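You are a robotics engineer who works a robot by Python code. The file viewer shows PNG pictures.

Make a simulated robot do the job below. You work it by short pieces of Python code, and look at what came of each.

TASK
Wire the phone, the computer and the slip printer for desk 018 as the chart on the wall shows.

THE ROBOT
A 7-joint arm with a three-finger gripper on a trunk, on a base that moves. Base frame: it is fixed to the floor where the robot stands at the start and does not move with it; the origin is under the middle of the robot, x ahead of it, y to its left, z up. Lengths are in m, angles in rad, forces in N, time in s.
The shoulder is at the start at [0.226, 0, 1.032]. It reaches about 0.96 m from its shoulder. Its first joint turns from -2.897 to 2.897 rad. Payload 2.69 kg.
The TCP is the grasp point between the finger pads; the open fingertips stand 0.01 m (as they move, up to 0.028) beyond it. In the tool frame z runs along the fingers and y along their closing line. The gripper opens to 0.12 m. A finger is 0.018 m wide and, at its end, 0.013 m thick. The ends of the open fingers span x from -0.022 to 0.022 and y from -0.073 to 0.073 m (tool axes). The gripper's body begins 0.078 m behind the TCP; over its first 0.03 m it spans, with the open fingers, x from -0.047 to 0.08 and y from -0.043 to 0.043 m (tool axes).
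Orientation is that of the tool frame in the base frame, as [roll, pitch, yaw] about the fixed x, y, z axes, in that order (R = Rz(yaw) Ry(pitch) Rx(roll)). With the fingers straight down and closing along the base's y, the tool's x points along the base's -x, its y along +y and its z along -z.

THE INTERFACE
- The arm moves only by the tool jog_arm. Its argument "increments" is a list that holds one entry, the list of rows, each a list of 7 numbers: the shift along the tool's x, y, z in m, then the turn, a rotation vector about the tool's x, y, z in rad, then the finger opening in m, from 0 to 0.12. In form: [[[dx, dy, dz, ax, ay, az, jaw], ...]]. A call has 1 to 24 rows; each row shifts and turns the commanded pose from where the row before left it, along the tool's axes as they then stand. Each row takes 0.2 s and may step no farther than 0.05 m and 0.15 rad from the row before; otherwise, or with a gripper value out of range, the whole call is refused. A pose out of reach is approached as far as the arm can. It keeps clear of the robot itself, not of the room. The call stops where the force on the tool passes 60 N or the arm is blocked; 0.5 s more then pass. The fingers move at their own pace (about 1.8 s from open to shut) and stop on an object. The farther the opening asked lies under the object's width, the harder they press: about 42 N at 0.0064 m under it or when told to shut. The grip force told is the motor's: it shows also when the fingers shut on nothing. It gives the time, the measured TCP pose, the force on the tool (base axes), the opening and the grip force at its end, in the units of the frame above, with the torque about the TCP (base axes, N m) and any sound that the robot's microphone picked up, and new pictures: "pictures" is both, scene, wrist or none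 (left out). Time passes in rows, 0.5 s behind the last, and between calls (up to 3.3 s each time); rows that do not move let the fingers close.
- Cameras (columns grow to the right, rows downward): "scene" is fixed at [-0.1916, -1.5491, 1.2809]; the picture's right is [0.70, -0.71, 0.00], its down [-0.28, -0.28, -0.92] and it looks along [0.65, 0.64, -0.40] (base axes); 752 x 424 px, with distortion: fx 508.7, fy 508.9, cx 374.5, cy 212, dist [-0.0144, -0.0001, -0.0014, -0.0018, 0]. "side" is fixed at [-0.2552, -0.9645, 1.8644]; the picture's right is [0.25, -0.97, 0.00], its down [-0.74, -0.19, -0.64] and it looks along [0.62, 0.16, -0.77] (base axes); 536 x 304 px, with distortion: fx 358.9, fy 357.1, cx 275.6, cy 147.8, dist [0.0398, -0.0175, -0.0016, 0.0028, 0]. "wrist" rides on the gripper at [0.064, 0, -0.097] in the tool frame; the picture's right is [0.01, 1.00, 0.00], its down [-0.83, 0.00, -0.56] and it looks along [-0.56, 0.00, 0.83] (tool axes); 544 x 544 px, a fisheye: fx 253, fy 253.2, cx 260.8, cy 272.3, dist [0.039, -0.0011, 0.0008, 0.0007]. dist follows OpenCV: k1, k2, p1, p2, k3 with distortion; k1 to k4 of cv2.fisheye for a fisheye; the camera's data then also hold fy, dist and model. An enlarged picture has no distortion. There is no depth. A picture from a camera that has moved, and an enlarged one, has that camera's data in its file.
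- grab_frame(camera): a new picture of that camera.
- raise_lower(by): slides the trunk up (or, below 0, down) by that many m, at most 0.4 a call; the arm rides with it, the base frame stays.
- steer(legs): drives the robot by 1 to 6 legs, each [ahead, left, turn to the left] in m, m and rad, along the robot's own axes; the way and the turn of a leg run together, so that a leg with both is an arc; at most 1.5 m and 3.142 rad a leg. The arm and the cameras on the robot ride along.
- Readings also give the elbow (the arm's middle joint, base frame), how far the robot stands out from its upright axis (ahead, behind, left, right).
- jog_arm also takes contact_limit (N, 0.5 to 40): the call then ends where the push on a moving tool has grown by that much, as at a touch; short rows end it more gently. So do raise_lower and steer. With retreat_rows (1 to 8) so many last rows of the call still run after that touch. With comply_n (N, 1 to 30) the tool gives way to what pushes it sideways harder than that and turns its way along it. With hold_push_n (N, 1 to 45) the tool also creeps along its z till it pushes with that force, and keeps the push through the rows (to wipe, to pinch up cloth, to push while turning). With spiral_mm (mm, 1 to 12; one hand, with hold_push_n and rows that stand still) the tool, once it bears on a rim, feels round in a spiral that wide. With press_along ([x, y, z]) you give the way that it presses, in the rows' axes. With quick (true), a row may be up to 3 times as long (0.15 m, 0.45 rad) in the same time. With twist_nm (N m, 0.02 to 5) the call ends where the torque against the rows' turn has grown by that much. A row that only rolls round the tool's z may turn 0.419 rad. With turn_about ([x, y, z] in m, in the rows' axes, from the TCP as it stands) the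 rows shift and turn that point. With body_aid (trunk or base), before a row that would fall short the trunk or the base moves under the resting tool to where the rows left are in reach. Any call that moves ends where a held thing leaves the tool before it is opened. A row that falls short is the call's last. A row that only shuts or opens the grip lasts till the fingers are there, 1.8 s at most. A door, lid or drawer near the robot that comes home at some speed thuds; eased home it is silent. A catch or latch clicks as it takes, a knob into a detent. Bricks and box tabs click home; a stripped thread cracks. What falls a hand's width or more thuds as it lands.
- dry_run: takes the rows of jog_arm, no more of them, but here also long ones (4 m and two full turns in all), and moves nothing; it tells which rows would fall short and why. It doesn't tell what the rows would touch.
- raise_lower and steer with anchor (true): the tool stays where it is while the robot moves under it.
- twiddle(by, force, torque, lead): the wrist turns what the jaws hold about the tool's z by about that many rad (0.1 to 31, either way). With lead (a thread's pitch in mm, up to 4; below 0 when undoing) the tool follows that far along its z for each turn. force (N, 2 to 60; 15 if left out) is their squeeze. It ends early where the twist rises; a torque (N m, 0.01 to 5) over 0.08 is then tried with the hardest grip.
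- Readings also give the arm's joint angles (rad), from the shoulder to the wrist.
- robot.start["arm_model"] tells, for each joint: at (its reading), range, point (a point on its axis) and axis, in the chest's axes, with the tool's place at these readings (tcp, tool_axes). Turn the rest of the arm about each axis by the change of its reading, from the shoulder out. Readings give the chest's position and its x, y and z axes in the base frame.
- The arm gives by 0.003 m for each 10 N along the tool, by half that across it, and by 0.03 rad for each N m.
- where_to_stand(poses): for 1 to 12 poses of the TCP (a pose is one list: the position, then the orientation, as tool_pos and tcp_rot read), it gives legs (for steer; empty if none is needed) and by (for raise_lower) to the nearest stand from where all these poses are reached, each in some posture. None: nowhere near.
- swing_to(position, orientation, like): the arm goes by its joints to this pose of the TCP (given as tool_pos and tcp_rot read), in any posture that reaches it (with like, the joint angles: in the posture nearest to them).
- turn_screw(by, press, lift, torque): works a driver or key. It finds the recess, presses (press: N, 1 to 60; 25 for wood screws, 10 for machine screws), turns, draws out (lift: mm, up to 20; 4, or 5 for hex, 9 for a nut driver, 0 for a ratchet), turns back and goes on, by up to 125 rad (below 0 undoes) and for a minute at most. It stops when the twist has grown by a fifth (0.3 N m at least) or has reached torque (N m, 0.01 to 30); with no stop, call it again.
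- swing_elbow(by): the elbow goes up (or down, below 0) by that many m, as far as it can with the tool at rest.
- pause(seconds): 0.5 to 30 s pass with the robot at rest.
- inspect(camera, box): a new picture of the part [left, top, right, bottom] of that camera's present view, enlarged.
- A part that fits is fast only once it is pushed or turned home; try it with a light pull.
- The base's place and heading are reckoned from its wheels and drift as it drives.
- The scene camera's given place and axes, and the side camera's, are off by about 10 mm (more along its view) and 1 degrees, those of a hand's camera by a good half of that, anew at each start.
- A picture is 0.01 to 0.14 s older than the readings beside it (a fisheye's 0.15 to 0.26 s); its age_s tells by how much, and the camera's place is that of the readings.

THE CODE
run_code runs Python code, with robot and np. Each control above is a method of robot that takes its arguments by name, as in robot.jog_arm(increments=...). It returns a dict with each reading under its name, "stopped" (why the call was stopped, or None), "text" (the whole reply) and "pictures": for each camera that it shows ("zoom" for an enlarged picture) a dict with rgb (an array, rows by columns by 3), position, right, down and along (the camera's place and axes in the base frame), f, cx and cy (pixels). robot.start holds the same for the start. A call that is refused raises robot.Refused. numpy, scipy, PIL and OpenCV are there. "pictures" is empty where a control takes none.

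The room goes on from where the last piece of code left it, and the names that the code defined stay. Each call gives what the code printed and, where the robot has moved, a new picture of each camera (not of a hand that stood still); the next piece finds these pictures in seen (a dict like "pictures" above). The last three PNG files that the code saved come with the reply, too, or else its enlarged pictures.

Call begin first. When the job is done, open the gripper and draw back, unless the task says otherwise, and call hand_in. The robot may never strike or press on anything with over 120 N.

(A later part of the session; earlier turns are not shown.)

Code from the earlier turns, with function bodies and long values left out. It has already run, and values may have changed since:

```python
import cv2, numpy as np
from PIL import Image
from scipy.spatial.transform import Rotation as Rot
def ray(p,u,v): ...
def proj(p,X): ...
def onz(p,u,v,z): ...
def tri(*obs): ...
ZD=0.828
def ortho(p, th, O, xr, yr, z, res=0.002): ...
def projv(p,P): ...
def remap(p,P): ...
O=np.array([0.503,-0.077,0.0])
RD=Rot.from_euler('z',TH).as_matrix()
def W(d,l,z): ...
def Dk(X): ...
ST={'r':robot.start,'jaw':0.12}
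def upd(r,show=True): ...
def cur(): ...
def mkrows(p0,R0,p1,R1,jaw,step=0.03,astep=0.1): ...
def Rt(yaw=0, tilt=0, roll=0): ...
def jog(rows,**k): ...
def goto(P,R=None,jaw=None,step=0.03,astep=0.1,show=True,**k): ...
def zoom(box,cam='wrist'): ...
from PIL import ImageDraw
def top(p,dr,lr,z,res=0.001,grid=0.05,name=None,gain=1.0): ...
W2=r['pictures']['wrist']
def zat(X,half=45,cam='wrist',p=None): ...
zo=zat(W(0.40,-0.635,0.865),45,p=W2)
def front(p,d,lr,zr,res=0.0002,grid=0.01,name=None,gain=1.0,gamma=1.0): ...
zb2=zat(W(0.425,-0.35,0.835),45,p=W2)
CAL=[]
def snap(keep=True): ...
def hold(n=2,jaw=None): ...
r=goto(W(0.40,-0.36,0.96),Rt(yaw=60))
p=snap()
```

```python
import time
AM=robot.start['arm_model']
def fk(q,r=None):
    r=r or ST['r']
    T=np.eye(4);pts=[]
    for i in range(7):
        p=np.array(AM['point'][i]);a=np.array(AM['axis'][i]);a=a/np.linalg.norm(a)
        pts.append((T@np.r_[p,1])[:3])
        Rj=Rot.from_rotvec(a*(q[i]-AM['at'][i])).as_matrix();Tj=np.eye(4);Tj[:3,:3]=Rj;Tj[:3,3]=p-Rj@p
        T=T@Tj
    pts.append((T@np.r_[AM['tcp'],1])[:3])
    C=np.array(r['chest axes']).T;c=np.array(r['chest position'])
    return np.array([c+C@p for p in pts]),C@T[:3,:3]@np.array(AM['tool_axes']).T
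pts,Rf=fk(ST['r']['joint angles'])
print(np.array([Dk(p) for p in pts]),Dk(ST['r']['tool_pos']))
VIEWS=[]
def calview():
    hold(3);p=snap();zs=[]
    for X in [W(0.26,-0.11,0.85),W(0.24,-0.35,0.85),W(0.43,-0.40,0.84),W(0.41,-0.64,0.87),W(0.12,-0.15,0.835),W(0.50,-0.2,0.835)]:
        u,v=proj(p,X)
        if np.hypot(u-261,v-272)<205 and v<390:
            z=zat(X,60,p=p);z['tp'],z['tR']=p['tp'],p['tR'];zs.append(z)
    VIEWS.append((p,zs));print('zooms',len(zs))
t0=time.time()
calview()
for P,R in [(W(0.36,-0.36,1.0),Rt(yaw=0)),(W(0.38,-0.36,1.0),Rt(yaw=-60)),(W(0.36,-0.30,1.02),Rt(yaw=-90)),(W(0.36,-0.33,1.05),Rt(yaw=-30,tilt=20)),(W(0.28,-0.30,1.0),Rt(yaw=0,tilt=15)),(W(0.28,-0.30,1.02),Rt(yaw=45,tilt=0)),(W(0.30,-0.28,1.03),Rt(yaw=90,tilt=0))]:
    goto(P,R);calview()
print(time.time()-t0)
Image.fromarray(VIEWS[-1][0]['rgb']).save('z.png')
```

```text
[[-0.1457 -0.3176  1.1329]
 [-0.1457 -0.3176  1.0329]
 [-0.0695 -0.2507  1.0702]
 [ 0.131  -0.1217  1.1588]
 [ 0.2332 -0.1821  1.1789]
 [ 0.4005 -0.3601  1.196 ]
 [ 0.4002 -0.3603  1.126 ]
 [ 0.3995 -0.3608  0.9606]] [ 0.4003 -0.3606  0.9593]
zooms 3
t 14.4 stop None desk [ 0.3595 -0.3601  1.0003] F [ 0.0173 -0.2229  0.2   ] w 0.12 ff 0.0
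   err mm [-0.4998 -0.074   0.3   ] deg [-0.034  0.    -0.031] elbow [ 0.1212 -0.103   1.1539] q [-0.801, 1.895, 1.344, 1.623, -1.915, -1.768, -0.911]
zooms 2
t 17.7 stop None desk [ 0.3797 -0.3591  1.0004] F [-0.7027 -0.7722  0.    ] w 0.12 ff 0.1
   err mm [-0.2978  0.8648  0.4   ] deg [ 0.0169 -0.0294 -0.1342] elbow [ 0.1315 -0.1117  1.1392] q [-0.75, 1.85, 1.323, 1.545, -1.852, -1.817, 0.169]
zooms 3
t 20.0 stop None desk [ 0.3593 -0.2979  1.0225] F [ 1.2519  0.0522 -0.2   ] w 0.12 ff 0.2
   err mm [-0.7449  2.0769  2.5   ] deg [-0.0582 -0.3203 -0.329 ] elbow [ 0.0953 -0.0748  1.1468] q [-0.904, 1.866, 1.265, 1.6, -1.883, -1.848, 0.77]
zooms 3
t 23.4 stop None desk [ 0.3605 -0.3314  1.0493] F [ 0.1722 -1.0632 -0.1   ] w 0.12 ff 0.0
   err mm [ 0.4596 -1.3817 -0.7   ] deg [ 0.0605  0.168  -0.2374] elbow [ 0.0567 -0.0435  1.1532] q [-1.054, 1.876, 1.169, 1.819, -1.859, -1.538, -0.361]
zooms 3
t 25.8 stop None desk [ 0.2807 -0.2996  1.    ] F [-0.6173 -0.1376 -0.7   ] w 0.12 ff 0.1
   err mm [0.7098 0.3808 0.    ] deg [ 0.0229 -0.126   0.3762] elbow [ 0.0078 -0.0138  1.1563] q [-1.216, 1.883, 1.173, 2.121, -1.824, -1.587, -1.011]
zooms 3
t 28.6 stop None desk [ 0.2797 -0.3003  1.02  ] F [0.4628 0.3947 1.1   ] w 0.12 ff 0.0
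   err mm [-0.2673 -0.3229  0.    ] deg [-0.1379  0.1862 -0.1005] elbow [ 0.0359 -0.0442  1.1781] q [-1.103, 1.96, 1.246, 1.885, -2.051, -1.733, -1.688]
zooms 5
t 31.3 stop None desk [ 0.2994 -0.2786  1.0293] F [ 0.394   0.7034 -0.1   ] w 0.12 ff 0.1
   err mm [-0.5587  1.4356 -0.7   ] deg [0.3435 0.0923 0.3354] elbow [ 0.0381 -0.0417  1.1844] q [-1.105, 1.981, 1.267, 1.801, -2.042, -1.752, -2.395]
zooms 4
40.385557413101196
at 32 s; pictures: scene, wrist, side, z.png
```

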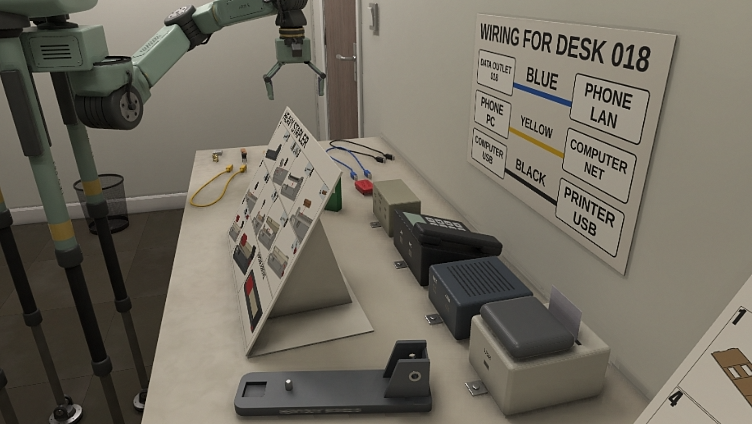

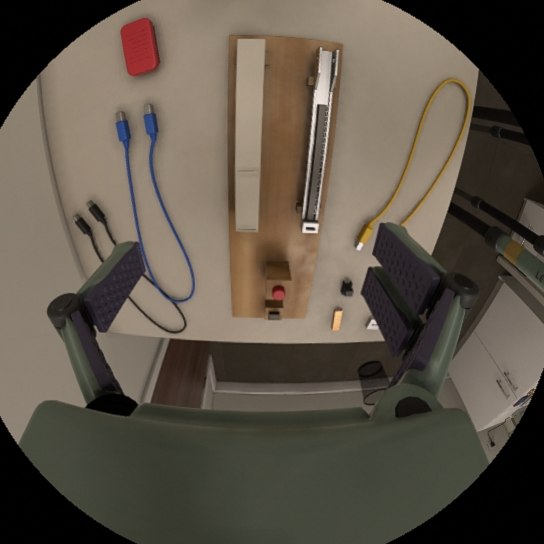

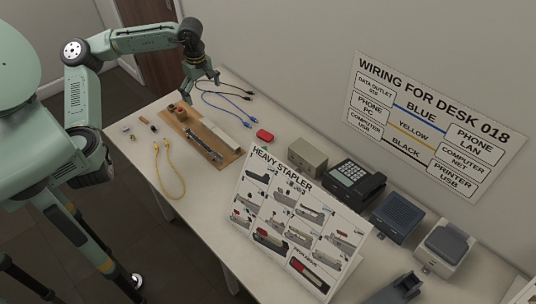

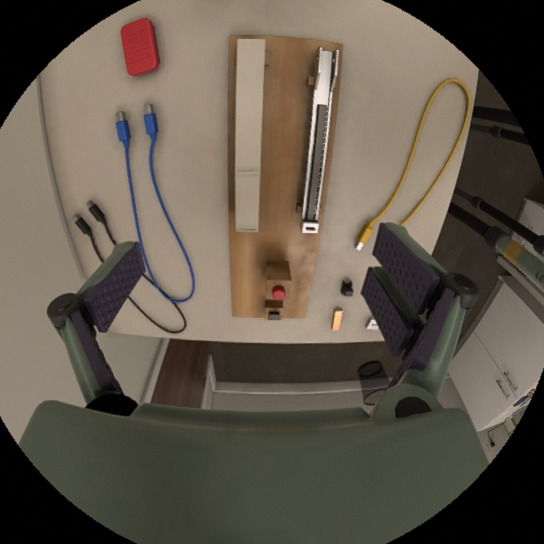

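```python
from scipy.optimize import least_squares
for p in CAL[:4]:
    Rc=np.stack([p['right'],p['down'],p['along']],1)
    print(p['tR'].T@(p['position']-p['tp']),Rot.from_matrix(p['tR'].T@Rc).as_rotvec(),p['age_s'])
p=CAL[-1]
C0t=np.mean([p['tR'].T@(p['position']-p['tp']) for p in CAL],0)
C0R=Rot.from_matrix([p['tR'].T@np.stack([p['right'],p['down'],p['along']],1) for p in CAL]).mean().as_matrix()
print(C0t,C0R)
def camdir(p,u,v):
    o,d=ray(p,u,v);return np.array([d@p['right'],d@p['down'],d@p['along']])
fm=np.ones((544,544),np.uint8)*255
yy,xx=np.mgrid[:544,:544]; fm[np.hypot(xx-261,yy-272)>265]=0; fm[392:]=0
cv2.fillPoly(fm,[np.array([[40,300],[110,232],[152,236],[152,280],[110,335],[140,400],[70,400]])],0)
cv2.fillPoly(fm,[np.array([[368,215],[405,215],[485,280],[450,400],[385,400],[352,290]])],0)
sift=cv2.SIFT_create(contrastThreshold=0.015)
res=0.0007;dr=(0.0,0.6);lr=(-0.8,0.05)
ds=np.arange(dr[1],dr[0],-res);ls=np.arange(lr[1],lr[0],-res)
PG=O+np.array([0,0,0.84])+ds[:,None,None]*RD[:,0]+ls[None,:,None]*RD[:,1]
FE=[]
for p in CAL:
    u,v=projv(p,PG);u=u.astype(np.float32);v=v.astype(np.float32)
    im=cv2.remap(np.ascontiguousarray(p['rgb']),u,v,cv2.INTER_CUBIC);m=cv2.remap(fm,u,v,cv2.INTER_NEAREST)
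    g=cv2.cvtColor(im,cv2.COLOR_RGB2GRAY)
    k,d=sift.detectAndCompute(g,cv2.erode(m,np.ones((9,9),np.uint8)))
    pts=np.array([kk.pt for kk in k]);X=O+np.array([0,0,0.84])+(dr[1]-pts[:,1:2]*res)*RD[:,0]+(lr[1]-pts[:,0:1]*res)*RD[:,1]
    dd=X-p['position'];dd/=np.linalg.norm(dd,axis=1)[:,None]
    cd=dd@np.stack([p['right'],p['down'],p['along']],1)
    FE.append((pts,d,cd,np.array([kk.size for kk in k])))
M=[]
bf=cv2.BFMatcher()
for i in range(len(CAL)):
    for j in range(i):
        for a,b in bf.knnMatch(FE[i][1],FE[j][1],k=2):
            if a.distance<0.7*b.distance and np.linalg.norm(FE[i][0][a.queryIdx]-FE[j][0][a.trainIdx])*res<0.04 and FE[i][3][a.queryIdx]<25:
                M.append((i,j,FE[i][2][a.queryIdx],FE[j][2][a.trainIdx]))
print(len(M))
I=np.array([m[0] for m in M]);J=np.array([m[1] for m in M]);A=np.array([m[2] for m in M]);B=np.array([m[3] for m in M])
TP=np.array([p['tp'] for p in CAL]);TR=np.array([p['tR'] for p in CAL]);n=len(CAL)
def epi(x,free=False):
    Ct=C0t+x[:3];CR=C0R@Rot.from_rotvec(x[3:6]).as_matrix()
    tp=TP.copy();tr=TR.copy()
    if free:
        e=x[6:].reshape(n,6);tp=tp+e[:,:3];tr=Rot.from_rotvec(e[:,3:]).as_matrix()@tr
    o=tp+tr@Ct;R=tr@CR
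    a=np.einsum('nij,nj->ni',R[I],A);b=np.einsum('nij,nj->ni',R[J],B);t=o[I]-o[J]
    na=np.cross(t,b);nb=np.cross(t,a)
    e_=np.einsum('ni,ni->n',a,na)/np.sqrt((na**2).sum(1)+(nb**2).sum(1))
    return e_
s=least_squares(lambda x:epi(x)/0.0015,np.zeros(6),loss='cauchy',x_scale=0.01)
print(s.x[:3]*1000,np.degrees(s.x[3:]),np.median(np.abs(epi(np.zeros(6)))),np.median(np.abs(epi(s.x))))
s2=least_squares(lambda x:np.r_[epi(x,True)/0.0015,(x[6:].reshape(n,6)/np.array([.0003]*3+[.001]*3)).ravel()],np.r_[s.x,np.zeros(6*n)],loss='cauchy',x_scale=0.01)
print(s2.x[:3]*1000,np.degrees(s2.x[3:6]),np.median(np.abs(epi(s2.x,True))))
print(s2.x[6:].reshape(n,6)*1000)
print(np.sqrt(np.diag(np.linalg.inv(s2.jac.T@s2.jac)))[:6]*1000)
```

```text
[ 0.064  -0.0003 -0.0976] [-0.4614 -0.461   1.5159] 0.204
[ 0.0656  0.0007 -0.0985] [-0.4622 -0.4603  1.5174] 0.201
[ 0.0642  0.0003 -0.0993] [-0.4638 -0.4596  1.5127] 0.2
[ 0.0653 -0.0002 -0.0981] [-0.4627 -0.4609  1.5172] 0.198
[ 0.0643 -0.     -0.0978] [[ 0.0051 -0.831  -0.5562]
 [ 1.      0.0043  0.0027]
 [ 0.0002 -0.5562  0.831 ]]
1160
[-0.473   1.8305 -4.0282] [-0.2392  0.5582 -0.6625] 0.0036808639019902637 0.0016703711213758479
[ 0.379   1.5968 -5.0277] [-0.3381  0.6687 -0.8377] 0.0008652623410066913
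[[ 0.0489 -0.0105 -0.081  -0.333  -0.1023 -0.4175]
 [ 0.0931 -0.3137  0.0187 -0.3585  0.3268 -2.5024]
 [-0.0521 -0.0742  0.1146  0.1567 -2.3906  0.5065]
 [ 0.6168 -0.0954  0.0456  0.0976 -0.4559 -0.475 ]
 [-0.0673  0.1537  0.1554  0.7769  2.0644  1.4658]
 [-0.1133 -0.0162 -0.3382 -0.0603  0.0014  0.4034]
 [ 0.031   0.025   0.2504 -4.0314 -0.1755  0.4049]
 [ 0.0523  0.8561 -0.5955  0.0507  0.5164 -0.5241]
 [-0.0165  0.1549 -0.7657  0.9688  0.1411  3.3899]
 [-0.7687 -0.0279  0.0135  0.0003  0.005  -0.4241]]
[0.3987 0.3867 1.5821 1.1633 1.5198 1.8976]
at 32 s; pictures: none, as the robot has not moved
```

```python
r=robot.grab_frame(camera='wrist');print(r.keys());print(r['text'])
for i in range(3):
    r=hold(2);p=robot.grab_frame(camera='wrist')['pictures']['wrist']
    print(r['tool_pos'],r['tcp_rot'],p['position'],p['along'],r['joint angles'])
def camR(p):
    Rc=np.stack([p['right'],p['down'],p['along']],1);u,_,vt=np.linalg.svd(Rc);return u@vt
TR=np.array([camR(p)@C0R.T for p in CAL]);TP=np.array([p['position']-R@C0t for p,R in zip(CAL,TR)])
s=least_squares(lambda x:epi(x)/0.0015,np.zeros(6),loss='cauchy',x_scale=0.01)
print(s.x[:3]*1000,np.degrees(s.x[3:]),np.median(np.abs(epi(np.zeros(6)))),np.median(np.abs(epi(s.x))))
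s2=least_squares(lambda x:np.r_[epi(x,True)/0.0015,(x[6:].reshape(n,6)/np.array([.0003]*3+[.001]*3)).ravel()],np.r_[s.x,np.zeros(6*n)],loss='cauchy',x_scale=0.01)
print(s2.x[:3]*1000,np.degrees(s2.x[3:6]),np.median(np.abs(epi(s2.x,True))))
print(s2.x[6:].reshape(n,6)*1000)
```

```text
dict_keys(['stopped', 'text', 'taken', 'pictures'])
taken
[0.6164, -0.4699, 1.029] [3.141, 0.008, -2.11] [ 0.581  -0.5249  1.126 ] [ 0.287   0.4841 -0.8266] [-1.105, 1.981, 1.267, 1.801, -2.042, -1.752, -2.393]
[0.6164, -0.4699, 1.029] [3.141, 0.008, -2.11] [ 0.581  -0.5249  1.126 ] [ 0.287   0.4841 -0.8266] [-1.105, 1.981, 1.267, 1.801, -2.042, -1.752, -2.393]
[0.6164, -0.4699, 1.029] [3.141, 0.008, -2.11] [ 0.581  -0.5249  1.126 ] [ 0.2869  0.4841 -0.8266] [-1.105, 1.981, 1.267, 1.801, -2.042, -1.752, -2.393]
[-0.1542  2.3895 -5.9025] [-0.1566  0.4457 -0.7089] 0.0036149491913688154 0.0017233029488985837
[ 1.5396  1.5022 -2.884 ] [-0.4705  0.6336 -0.8479] 0.0008629259029193922
[[ 0.1428  0.1189 -0.0274  0.7416 -1.346  -0.3817]
 [ 1.5913  0.0807 -0.0935  0.0565  1.2207 -0.1411]
 [ 0.0414 -0.2063 -0.8744  0.0168 -0.8252 -1.6553]
 [ 1.3652 -0.4055 -0.0146 -0.3146 -1.1894  0.5931]
 [-0.0237  0.0267  0.929   0.5927  1.4563  2.4046]
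 [-0.0804 -0.0405 -0.0042 -0.1591 -0.1636  0.9571]
 [ 0.0079 -0.0464  0.0162 -0.735   0.1707 -0.1152]
 [-0.1291  1.3317  1.1223  0.2575  0.1476 -0.2619]
 [-0.384   0.1865 -0.1752  0.306   0.3965  1.7116]
 [ 0.1163 -0.0817  0.1361 -1.6921 -0.3728 -0.6347]]
at 33 s; pictures: scene, wrist, side
```

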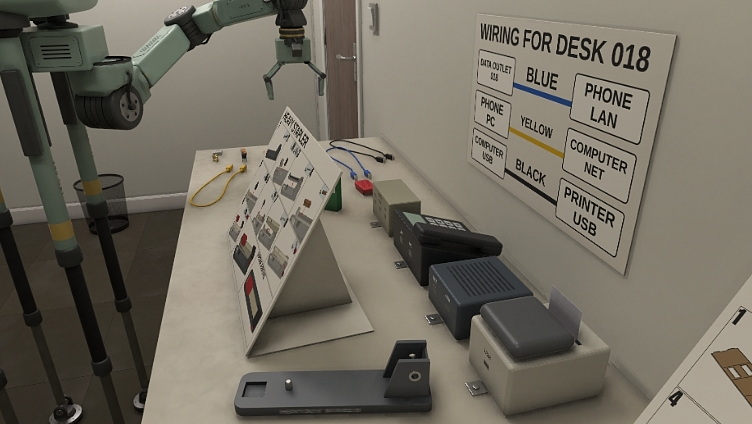

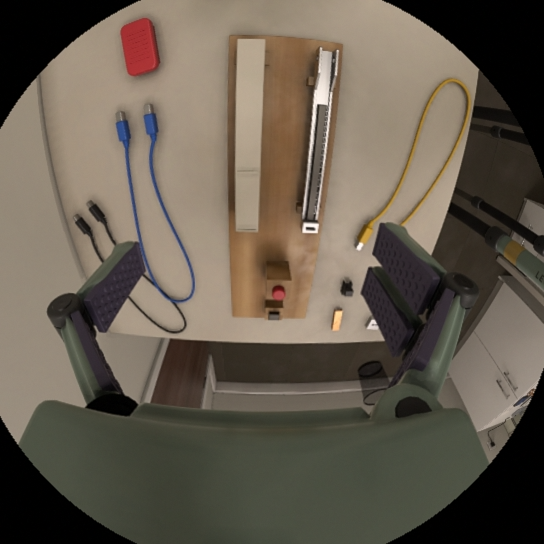

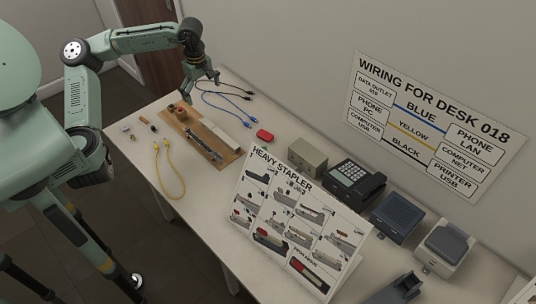

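```python
def avgpose(p):
    R1=camR(p)@C0R.T;P1=p['position']-R1@C0t
    return (P1+p['tp'])/2,Rot.from_matrix([R1,p['tR']]).mean().as_matrix()
TP=np.array([avgpose(p)[0] for p in CAL]);TR=np.array([avgpose(p)[1] for p in CAL])
s2=least_squares(lambda x:np.r_[epi(x,True)/0.0015,(x[6:].reshape(n,6)/np.array([.0002]*3+[.0006]*3)).ravel()],np.r_[s2.x[:6],np.zeros(6*n)],loss='soft_l1',x_scale=0.01)
ok=np.abs(epi(s2.x,True))<0.003;print(ok.sum())
I,J,A,B=I[ok],J[ok],A[ok],B[ok]
s2=least_squares(lambda x:np.r_[epi(x,True)/0.003,(x[6:].reshape(n,6)/np.array([.0004]*3+[.0012]*3)).ravel()],s2.x,x_scale=0.01)
print(s2.x[:3]*1000,np.degrees(s2.x[3:6]),np.median(np.abs(epi(s2.x,True))));print(np.sqrt(np.diag(np.linalg.inv(s2.jac.T@s2.jac)))[:6]*1000)
HE={'t':C0t+s2.x[:3],'R':C0R@Rot.from_rotvec(s2.x[3:6]).as_matrix()}
def fix(p):
    q=dict(p);P,R=avgpose(p);Rc=R@HE['R']
    q.update(position=P+R@HE['t'],right=Rc[:,0],down=Rc[:,1],along=Rc[:,2],P=P,R=R);return q
def intool(p):
    q=dict(p);Rc=HE['R'];q.update(position=HE['t'].copy(),right=Rc[:,0],down=Rc[:,1],along=Rc[:,2]);return q
def look():
    return fix(snap(False))
def zm(p,X=None,half=45,uv=None):
    u,v=proj(p,X) if uv is None else uv
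    u=np.clip(u,half,544-half);v=np.clip(v,half,544-half)
    z=zoom([u-half,v-half,u+half,v+half])
    for k in ('position','right','down','along','P','R'): z[k]=p[k]
    return z
# triangulated feature heights
Xs=[]
for i,j,a,b in zip(I,J,A,B):
    pi,pj=fix(CAL[i]),fix(CAL[j]);a=camR(pi)@a;b=camR(pj)@b
    if np.degrees(np.arccos(a@b))<15: continue
    Ma=np.eye(3)-np.outer(a,a);Mb=np.eye(3)-np.outer(b,b)
    Xs.append(Dk(np.linalg.solve(Ma+Mb,Ma@pi['position']+Mb@pj['position'])))
Xs=np.array(Xs);print(np.histogram(Xs[:,2],bins=np.arange(0.81,0.86,0.003)))
goto(W(0.30,-0.30,1.03),Rt(yaw=30),jaw=0.03);hold(6)
FJ={}
for j in (0.03,0.012):
    hold(5,j);p=look();FJ[j]=(p,zm(p,uv=(261,250),half=80),zat(cur()[0]+[0,0,0.03],25,'scene'))
    print(ST['r']['width'])
Image.fromarray(FJ[0.03][1]['rgb']).save('a.png');Image.fromarray(FJ[0.012][1]['rgb']).save('b.png');Image.fromarray(FJ[0.012][2]['rgb']).save('c.png')
```

```text
899
[ 0.461   1.7917 -3.9218] [-0.357   0.6192 -0.845 ] 0.0007229476856204125
[0.4555 0.406  1.5057 1.3289 1.6129 1.9753]
code14:29: RuntimeWarning: invalid value encountered in arccos
  if np.degrees(np.arccos(a@b))<15: continue
(array([44, 26, 10,  4,  2, 11, 11,  5,  6,  6, 22, 10,  0,  0,  0,  0]), array([0.81 , 0.813, 0.816, 0.819, 0.822, 0.825, 0.828, 0.831, 0.834, 0.837, 0.84 , 0.843, 0.846, 0.849, 0.852, 0.855, 0.858]))
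t 36.0 stop None desk [ 0.2988 -0.3026  1.0298] F [ 0.3429  0.206  -0.7   ] w 0.0301 ff 0.0
   err mm [-1.1609 -2.6089 -0.2   ] deg [-0.1363  0.0536  0.0494] elbow [ 0.067  -0.0519  1.1567] q [-1.023, 1.89, 1.199, 1.798, -1.983, -1.838, -1.435]
0.0301
0.0124
at 40 s; pictures: scene, wrist, side, a.png, b.png, c.png
```

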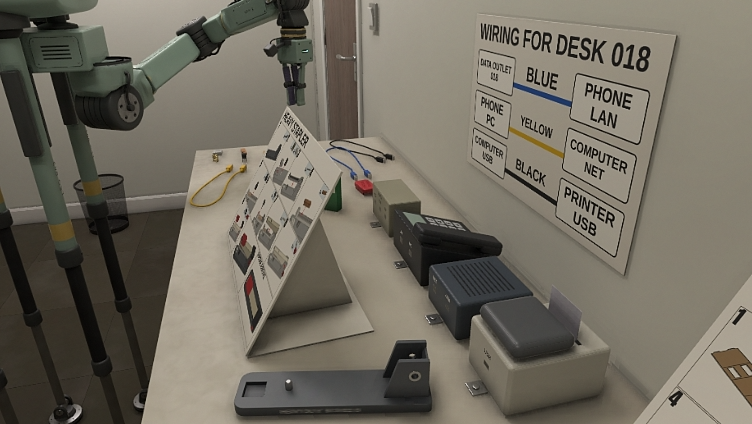

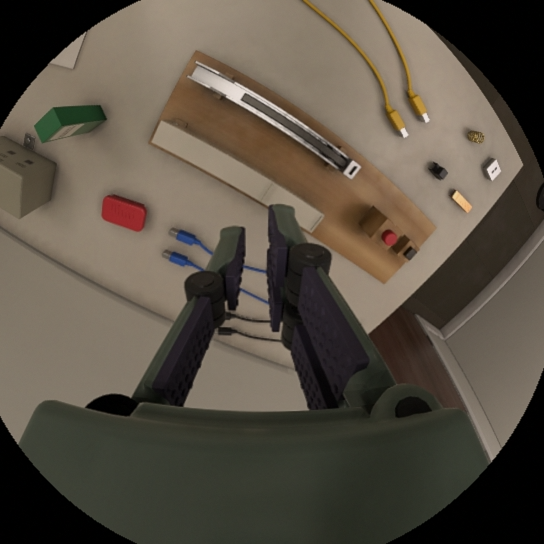

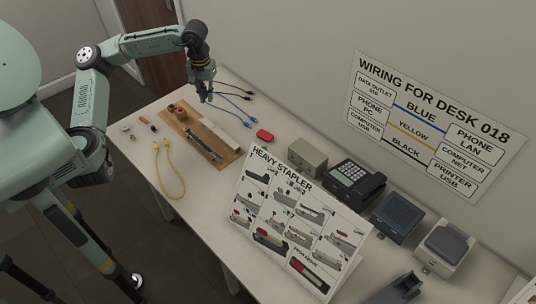

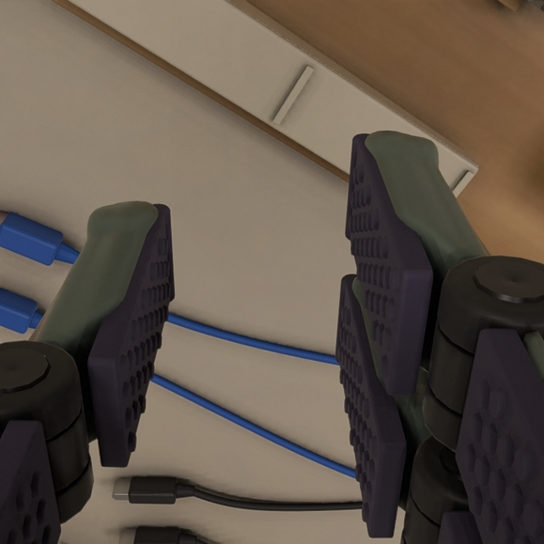

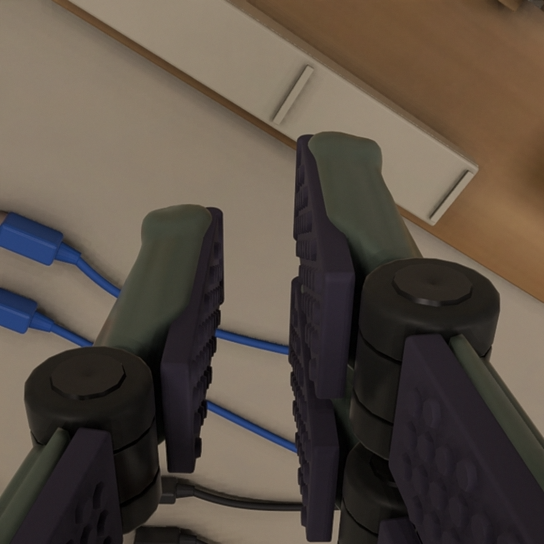

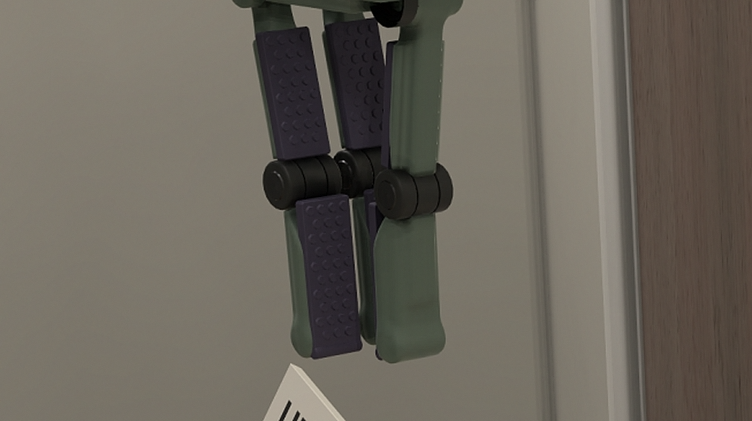

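```python
print(np.histogram(Xs[:,2],bins=np.arange(0.79,0.85,0.002)))
for j,pts in {0.012:[(298,136,0.022),(222,210,0.009),(292,280,-0.004),(353,272,0.022),(187,365,0.009)],0.03:[(353,135,0.022),(170,207,0.009),(342,277,-0.004)]}.items():
    z=intool(FJ[j][1])
    for u,v,x in pts:
        o,d=ray(z,u,v);print(j,o+d*(x-o[0])/d[0])
ims=[top(fix(CAL[k]),(0.18,0.60),(-0.55,-0.02),0.81,res=0.001) for k in (3,4,7,9)]
im=Image.new('RGB',(1060,840))
for k,i in enumerate(ims): im.paste(i,((k%2)*530,(k//2)*420))
im.save('a.png')
```

```text
(array([ 1,  0,  2,  4,  5, 11, 12, 20, 34, 35, 31, 18, 21,  8,  3,  3,  1,  2, 10,  6,  8,  2,  4,  4,  4, 13, 15,  4,  0]), array([0.79 , 0.792, 0.794, 0.796, 0.798, 0.8  , 0.802, 0.804, 0.806, 0.808, 0.81 , 0.812, 0.814, 0.816, 0.818, 0.82 , 0.822, 0.824, 0.826, 0.828,
       0.83 , 0.832, 0.834, 0.836, 0.838, 0.84 , 0.842, 0.844, 0.846, 0.848]))
0.012 [0.022  0.0071 0.023 ]
0.012 [ 0.009  -0.0052  0.0228]
0.012 [-0.004   0.0071  0.0224]
0.012 [ 0.022   0.012  -0.0224]
0.012 [ 0.009  -0.0072 -0.0228]
0.03 [0.022 0.016 0.024]
0.03 [ 0.009  -0.0141  0.0235]
0.03 [-0.004   0.0162  0.0239]
at 40 s; pictures: a.png
```

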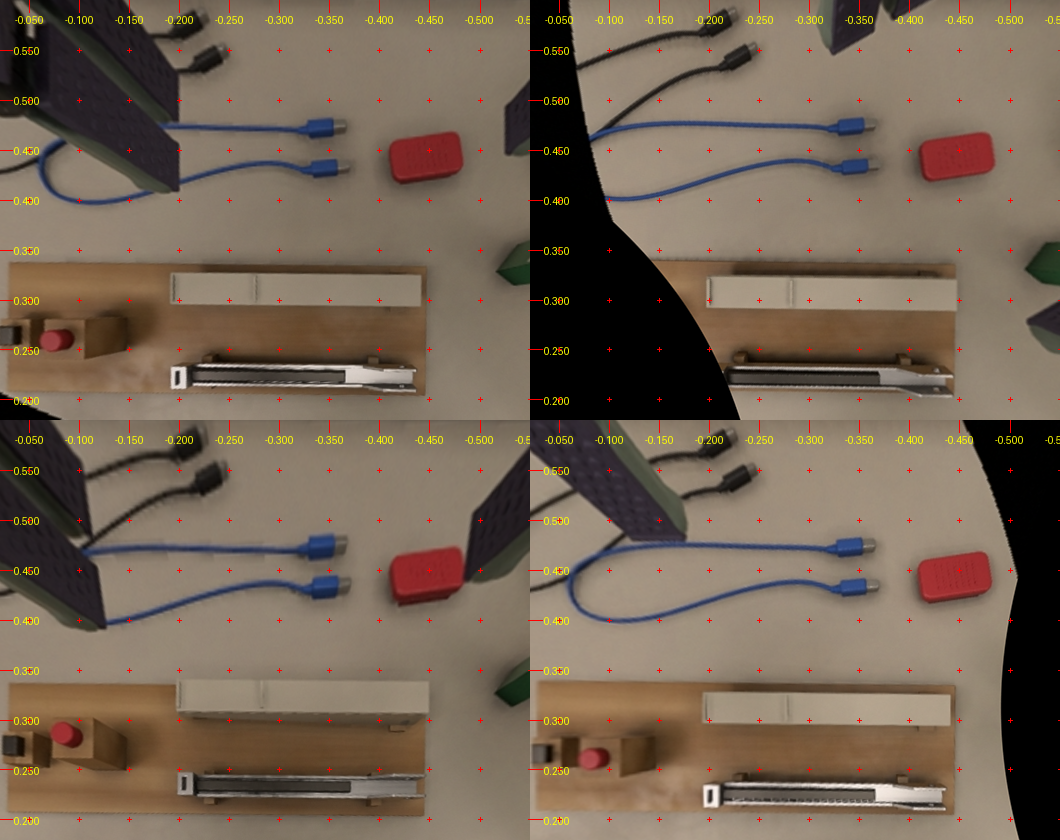

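```python
goto(W(0.40,-0.33,0.95),Rt(yaw=-60),jaw=0.015)
goto(W(0.385,-0.33,0.86),Rt(yaw=-90),jaw=0.015);hold(3)
p=look();Image.fromarray(p['rgb']).save('a.png')
print(ST['r']['text'])
r=upd(robot.jog_arm(increments=[[[0,0,0.002,0,0,0,0.015]]*20],contact_limit=3))
print(r['text'])
r=hold(4);upd(r)
goto(cur()[0]+[0,0,0.04])
```

```text
t 43.8 stop None desk [ 0.4    -0.3302  0.9513] F [ 0.635  -0.6684 -0.4   ] w 0.0152 ff 0.0
   err mm [-0.0279 -0.1562  1.3   ] deg [-0.0668 -0.3425  0.0382] elbow [ 0.1336 -0.0986  1.1084] q [-0.784, 1.758, 1.367, 1.539, -1.752, -1.773, 0.236]
t 45.3 stop None desk [ 0.3867 -0.3285  0.8618] F [ 0.6008 -0.8057 -0.9   ] w 0.0152 ff 0.1
   err mm [1.7486 1.4646 1.8   ] deg [-0.2863  0.3778 -0.0436] elbow [ 0.1273 -0.0793  1.0555] q [-0.833, 1.628, 1.456, 1.665, -1.646, -1.682, 0.712]
t: 46.0
tool_pos: [0.6651, -0.5578, 0.8623]
tcp_rot: [-3.135, 0.005, 1.031]
wrist_force: [-1.0, -1.1, -0.2]
mean force: [0.41, 0.08, 0.09]
wrist_torque: [0.02, -0.02, -0.03]
width: 0.0152
finger_force: 0.0
joint angles: [-0.831, 1.628, 1.456, 1.665, -1.648, -1.682, 0.71]
elbow: [0.5671, -0.2104, 1.0564]
joints allow a turn about the tool's z of: [2.269, -3.84]
trunk travel left (down, up): [-0.608, 0.005]
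robot x, y, heading: [0.0212, -0.1557, -0.564]
stands out: [0.81, 0.306, 0.31, 0.306]
chest position: [0.1317, -0.2217, 1.03]
chest axes: [[0.8479, -0.5302, 0.0], [0.5302, 0.8479, 0.0], [0.0, 0.0, 1.0]]
t 50.2 stop stopped in row 18: the force on the tool changed by as much as was asked; the commanded pose now lies on the row's line, as far along as the tool got desk [ 0.3847 -0.3293  0.829 ] F [-0.5662  0.3598 -0.6   ] w 0.0152 ff 0.1
t: 50.2
tool_pos: [0.6631, -0.5574, 0.829]
tcp_rot: [-3.135, 0.003, 1.031]
wrist_force: [-0.3, 0.6, -0.6]
wrist_torque: [0.03, 0.02, 0.0]
width: 0.0152
finger_force: 0.1
joint angles: [-0.836, 1.567, 1.504, 1.681, -1.581, -1.641, 0.707]
elbow: [0.5701, -0.2127, 1.0402]
joints allow a turn about the tool's z of: [2.269, -3.665]
trunk travel left (down, up): [-0.616, -0.003]
robot x, y, heading: [0.0212, -0.1557, -0.564]
stands out: [0.81, 0.306, 0.312, 0.306]
chest position: [0.1293, -0.2216, 1.0381]
chest axes: [[0.8479, -0.5302, 0.0001], [0.5302, 0.8479, 0.0], [-0.0001, 0.0001, 1.0]]
stopped in row 18: the force on the tool changed by as much as was asked; the commanded pose now lies on the row's line, as far along as the tool got
t 51.7 stop None desk [ 0.3845 -0.3297  0.8272] F [0.2741 0.5147 0.9   ] w 0.0152 ff 0.2
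t 53.1 stop None desk [ 0.3846 -0.3286  0.8667] F [-0.5489  0.1369  0.7   ] w 0.0152 ff 0.2
   err mm [ 0.0508  1.0805 -0.5   ] deg [0. 0. 0.] elbow [ 0.1271 -0.0797  1.0525] q [-0.833, 1.606, 1.442, 1.672, -1.627, -1.698, 0.707]
at 53 s; pictures: scene, wrist, side, a.png
```

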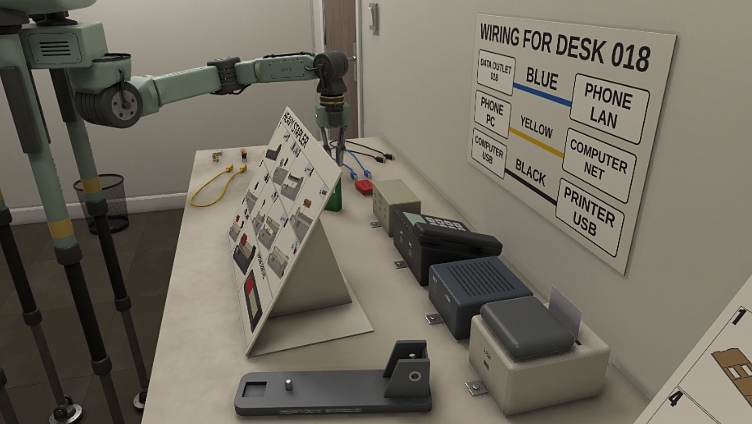

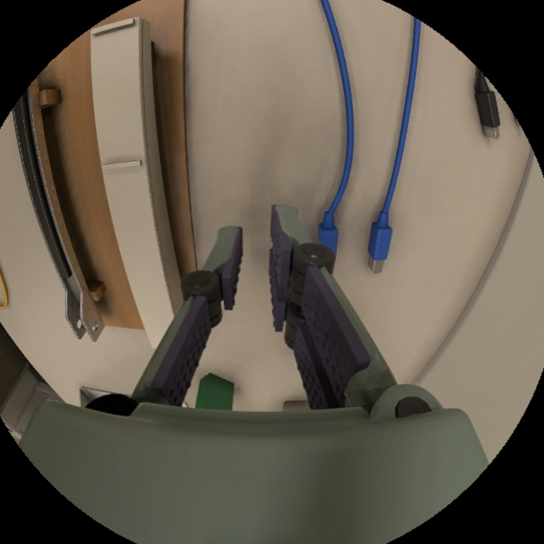

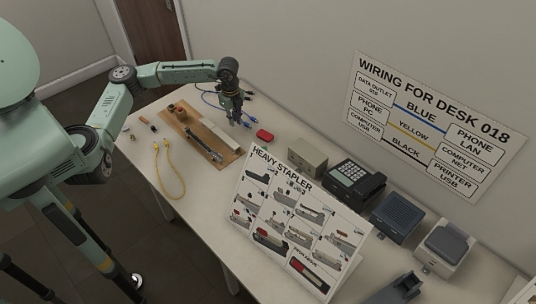

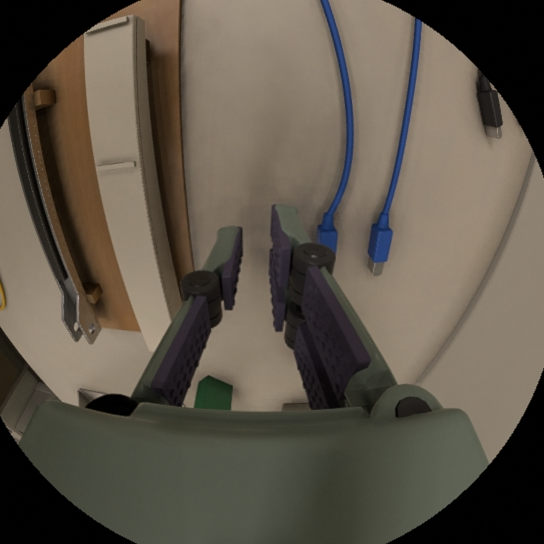

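```python
ZD=0.804
goto(W(0.385,-0.33,1.0),Rt(yaw=-60),jaw=0.12)
goto(W(0.36,-0.42,1.14),Rt(yaw=-30,tilt=10))
hold(2);pA=look()
goto(W(0.37,-0.62,1.14),Rt(yaw=-20,tilt=5))
hold(2);pB=look()
top(pB,(0.0,0.65),(-1.35,-0.4),ZD,name='a.png')
zB=zm(pB,W(0.42,-0.80,0.84),half=70);Image.fromarray(zB['rgb'][::-1,::-1]).save('b.png')
Image.fromarray(pA['rgb']).resize((1088,1088),Image.BICUBIC).save('c.png')
```

```text
t 54.7 stop None desk [ 0.3856 -0.3312  1.0009] F [-0.8575  0.0681  0.4   ] w 0.1195 ff 0.3
   err mm [ 0.5669 -1.2286  0.9   ] deg [ 0.0533 -0.2069 -0.0196] elbow [ 0.1195 -0.1016  1.1414] q [-0.799, 1.864, 1.333, 1.531, -1.859, -1.808, 0.227]
t 56.4 stop None desk [ 0.3595 -0.4195  1.1403] F [ 0.1196  0.7718 -0.4   ] w 0.1195 ff 0.2
   err mm [-0.5137  0.536   0.3   ] deg [ 0.3837  0.1432 -0.4673] elbow [ 0.1183 -0.1527  1.2122] q [-0.688, 2.061, 1.171, 1.445, -1.97, -1.831, -0.422]
t 58.8 stop None desk [ 0.3701 -0.6197  1.1412] F [-0.206   0.3429 -0.1   ] w 0.1195 ff 0.1
   err mm [0.1259 0.3181 1.2   ] deg [0.3102 0.0869 0.2818] elbow [ 0.164  -0.3465  1.2206] q [-0.035, 2.11, 1.435, 0.951, -1.902, -1.915, -0.686]
at 59 s; pictures: scene, wrist, side, a.png, b.png, c.png
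```

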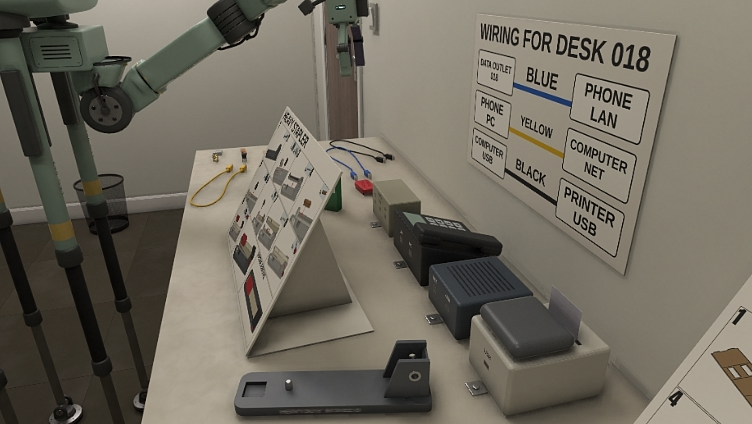

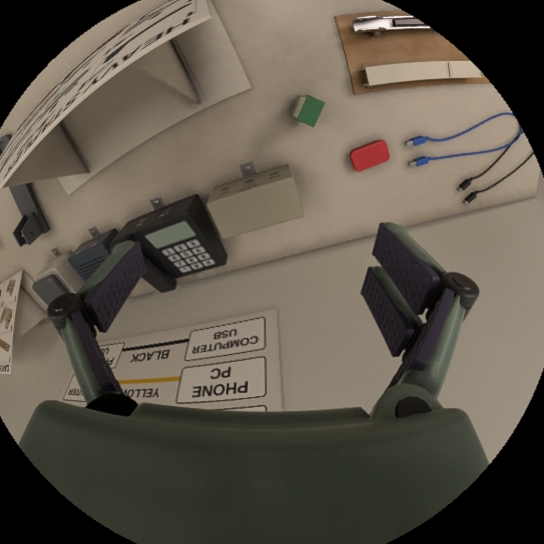

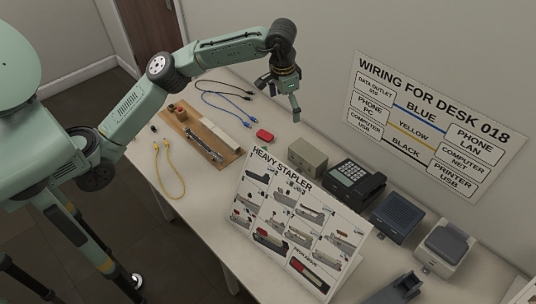

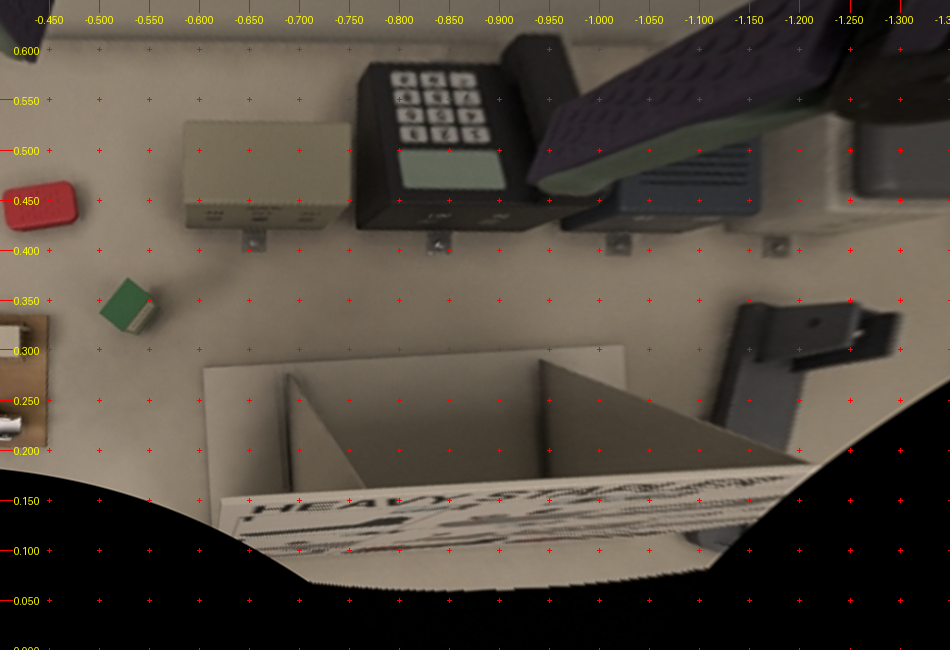

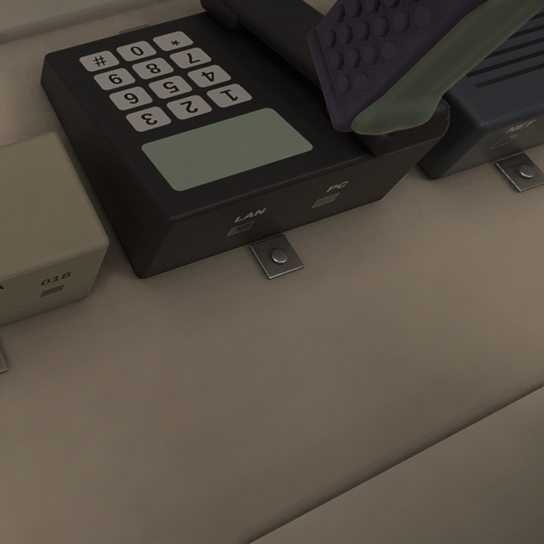

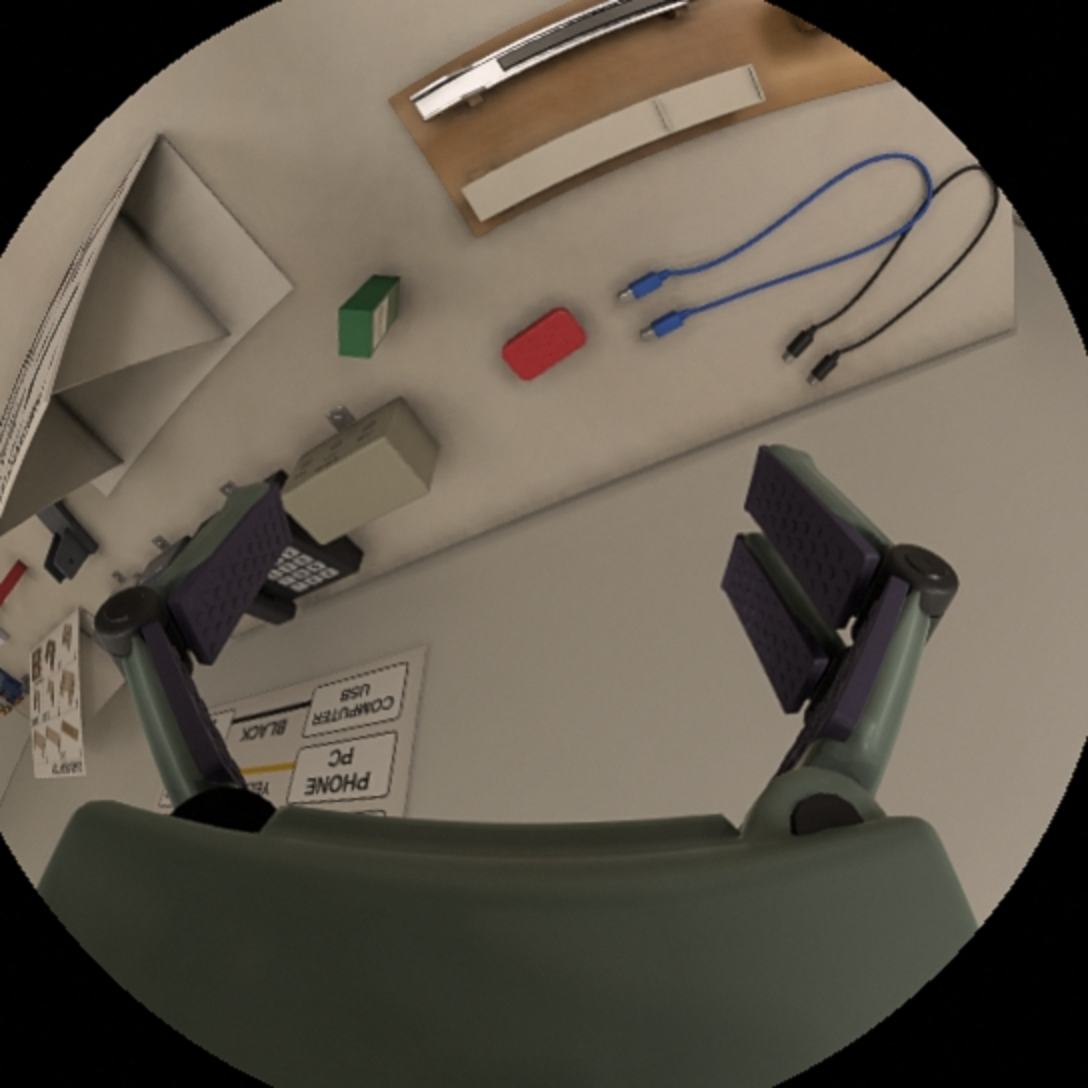

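```python
goto(W(0.40,-0.38,1.10),Rt(yaw=-50),jaw=0.04)
goto(W(0.453,-0.36,0.90),Rt(yaw=-90),jaw=0.07);hold(4)
p=look()
def ztop(p,d,l,z,hw=0.035,name='a.png',gain=1.3,grid=0.01):
    c=proj(p,W(d,l,z));half=max(np.abs(proj(p,W(d+a*hw,l+b*hw,z))-c).max() for a in(-1,1) for b in (-1,1))
    zz=zm(p,W(d,l,z),half=min(max(half,45),200))
    im=top(zz,(d-hw,d+hw),(l-hw,l+hw),z,res=hw/350,grid=grid,name=name,gain=gain);return zz
zz=ztop(p,0.453,-0.345,ZD+0.016,hw=0.04)
Image.fromarray(zz['rgb']).save('b.png')
print(Dk(p['position']))
```

```text
t 61.5 stop None desk [ 0.4023 -0.3818  1.0985] F [-0.1541 -0.3259  0.9   ] w 0.04 ff 0.1
   err mm [ 2.32   -1.8273 -1.5   ] deg [-0.2272  0.0033  0.0069] elbow [ 0.1441 -0.1721  1.1874] q [-0.59, 1.99, 1.283, 1.234, -1.902, -1.955, 0.082]
t 63.4 stop None desk [ 0.4523 -0.3588  0.8969] F [-0.5312 -0.6692  1.4   ] w 0.0696 ff 0.0
   err mm [-0.7027  1.2023 -3.1   ] deg [0.1146 0.1486 0.0148] elbow [ 0.1686 -0.1431  1.0795] q [-0.625, 1.693, 1.457, 1.342, -1.663, -1.71, 0.824]
[ 0.4534 -0.2943  0.9985]
at 64 s; pictures: scene, wrist, side, a.png, b.png
```

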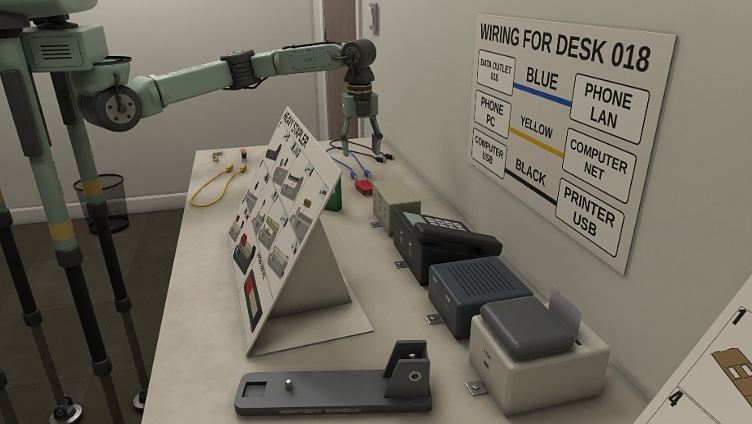

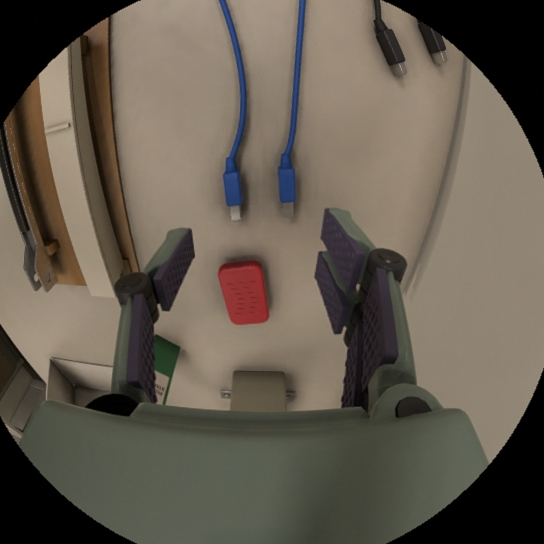

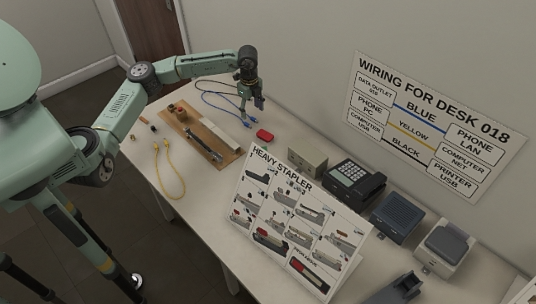

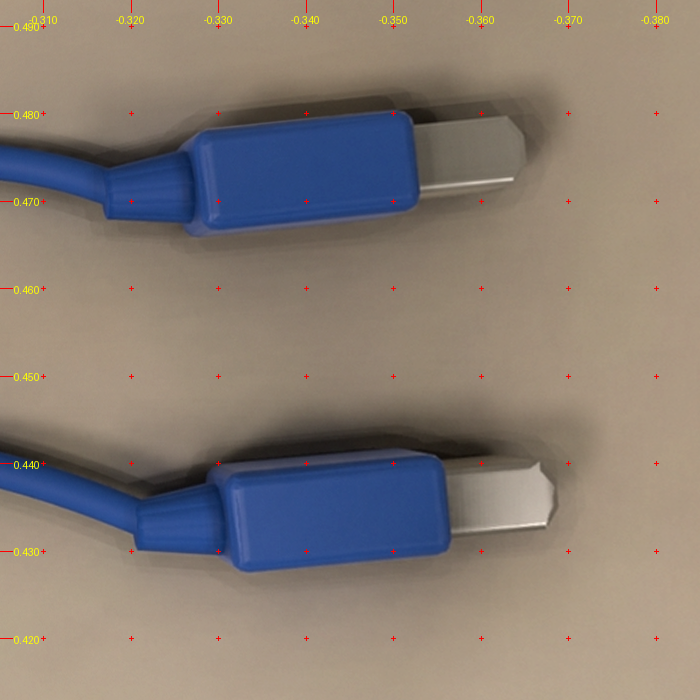

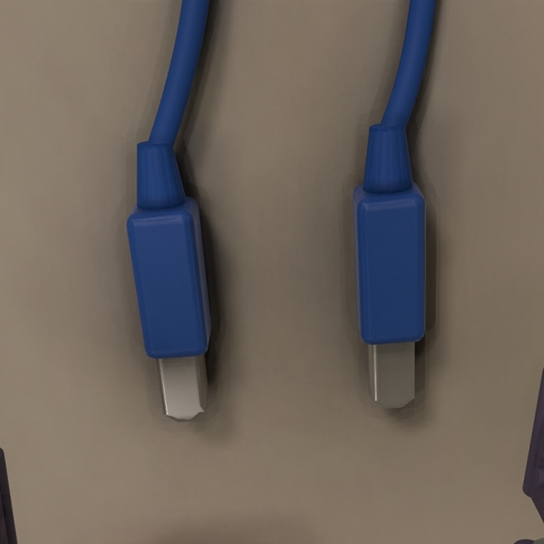

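```python
def meas(n=2):
    hold(n);p=look();return p
def fine(P,R,jaw=None,tol=0.0008,n=3,step=0.02,show=True):
    goto(P,R,jaw,step=step,show=False)
    for i in range(n):
        p=meas();e=P-p['P'];er=Rot.from_matrix(R@p['R'].T).as_rotvec()
        if np.linalg.norm(e)<tol and np.linalg.norm(er)<0.005: break
        if i==n-1: break
        upd(robot.jog_arm(increments=[mkrows(p['P'],p['R'],P,R,ST['jaw'])]),False)
    if show: print('fine',Dk(p['P']),'err',RD.T@e*1000,np.degrees(RD.T@er),'F',RD.T@np.array(ST['r'].get('mean force',ST['r']['wrist_force'])),'w',ST['r']['width'])
    return p
def rel(dv,n=1,jaw=None,show=True,**k):
    # dv in desk axes
    if jaw is not None: ST['jaw']=jaw
    v=cur()[1].T@RD@np.array(dv,float)/n
    return upd(jog([[*map(float,v),0,0,0,ST['jaw']]]*n,**k),show)
p=fine(W(0.4295,-0.3435,0.855),Rt(yaw=-85),jaw=0.03)
p=fine(W(0.4295,-0.3435,0.8395),Rt(yaw=-85),step=0.005)
zm(p,uv=(261,230),half=70)
rel([-0.010,-0.0009,0],5);p=meas();zm(p,uv=(261,230),half=70)
rel([-0.008,-0.0007,0],4);p=meas();zm(p,uv=(261,230),half=70)
```

```text
fine [ 0.4296 -0.3439  0.8557] err [-0.1451  0.4389 -0.6953] [ 0.272  -0.0615  0.0993] F [ 0.3256  0.3123 -0.17  ] w 0.0302
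fine [ 0.4281 -0.3423  0.8383] err [ 1.354  -1.2495  1.1758] [-0.1882  0.1326  0.1702] F [0.2981 0.4941 0.03  ] w 0.0302
t 72.7 stop None desk [ 0.42   -0.3426  0.839 ] F [ 0.103  -0.1714  0.3   ] w 0.0302 ff 0.0
t 74.7 stop None desk [ 0.4122 -0.3447  0.8399] F [-0.926  -0.2064 -1.4   ] w 0.0302 ff 0.0
at 75 s; pictures: scene, wrist, side, 143_zoom.png, 147_zoom.png, 151_zoom.png
```

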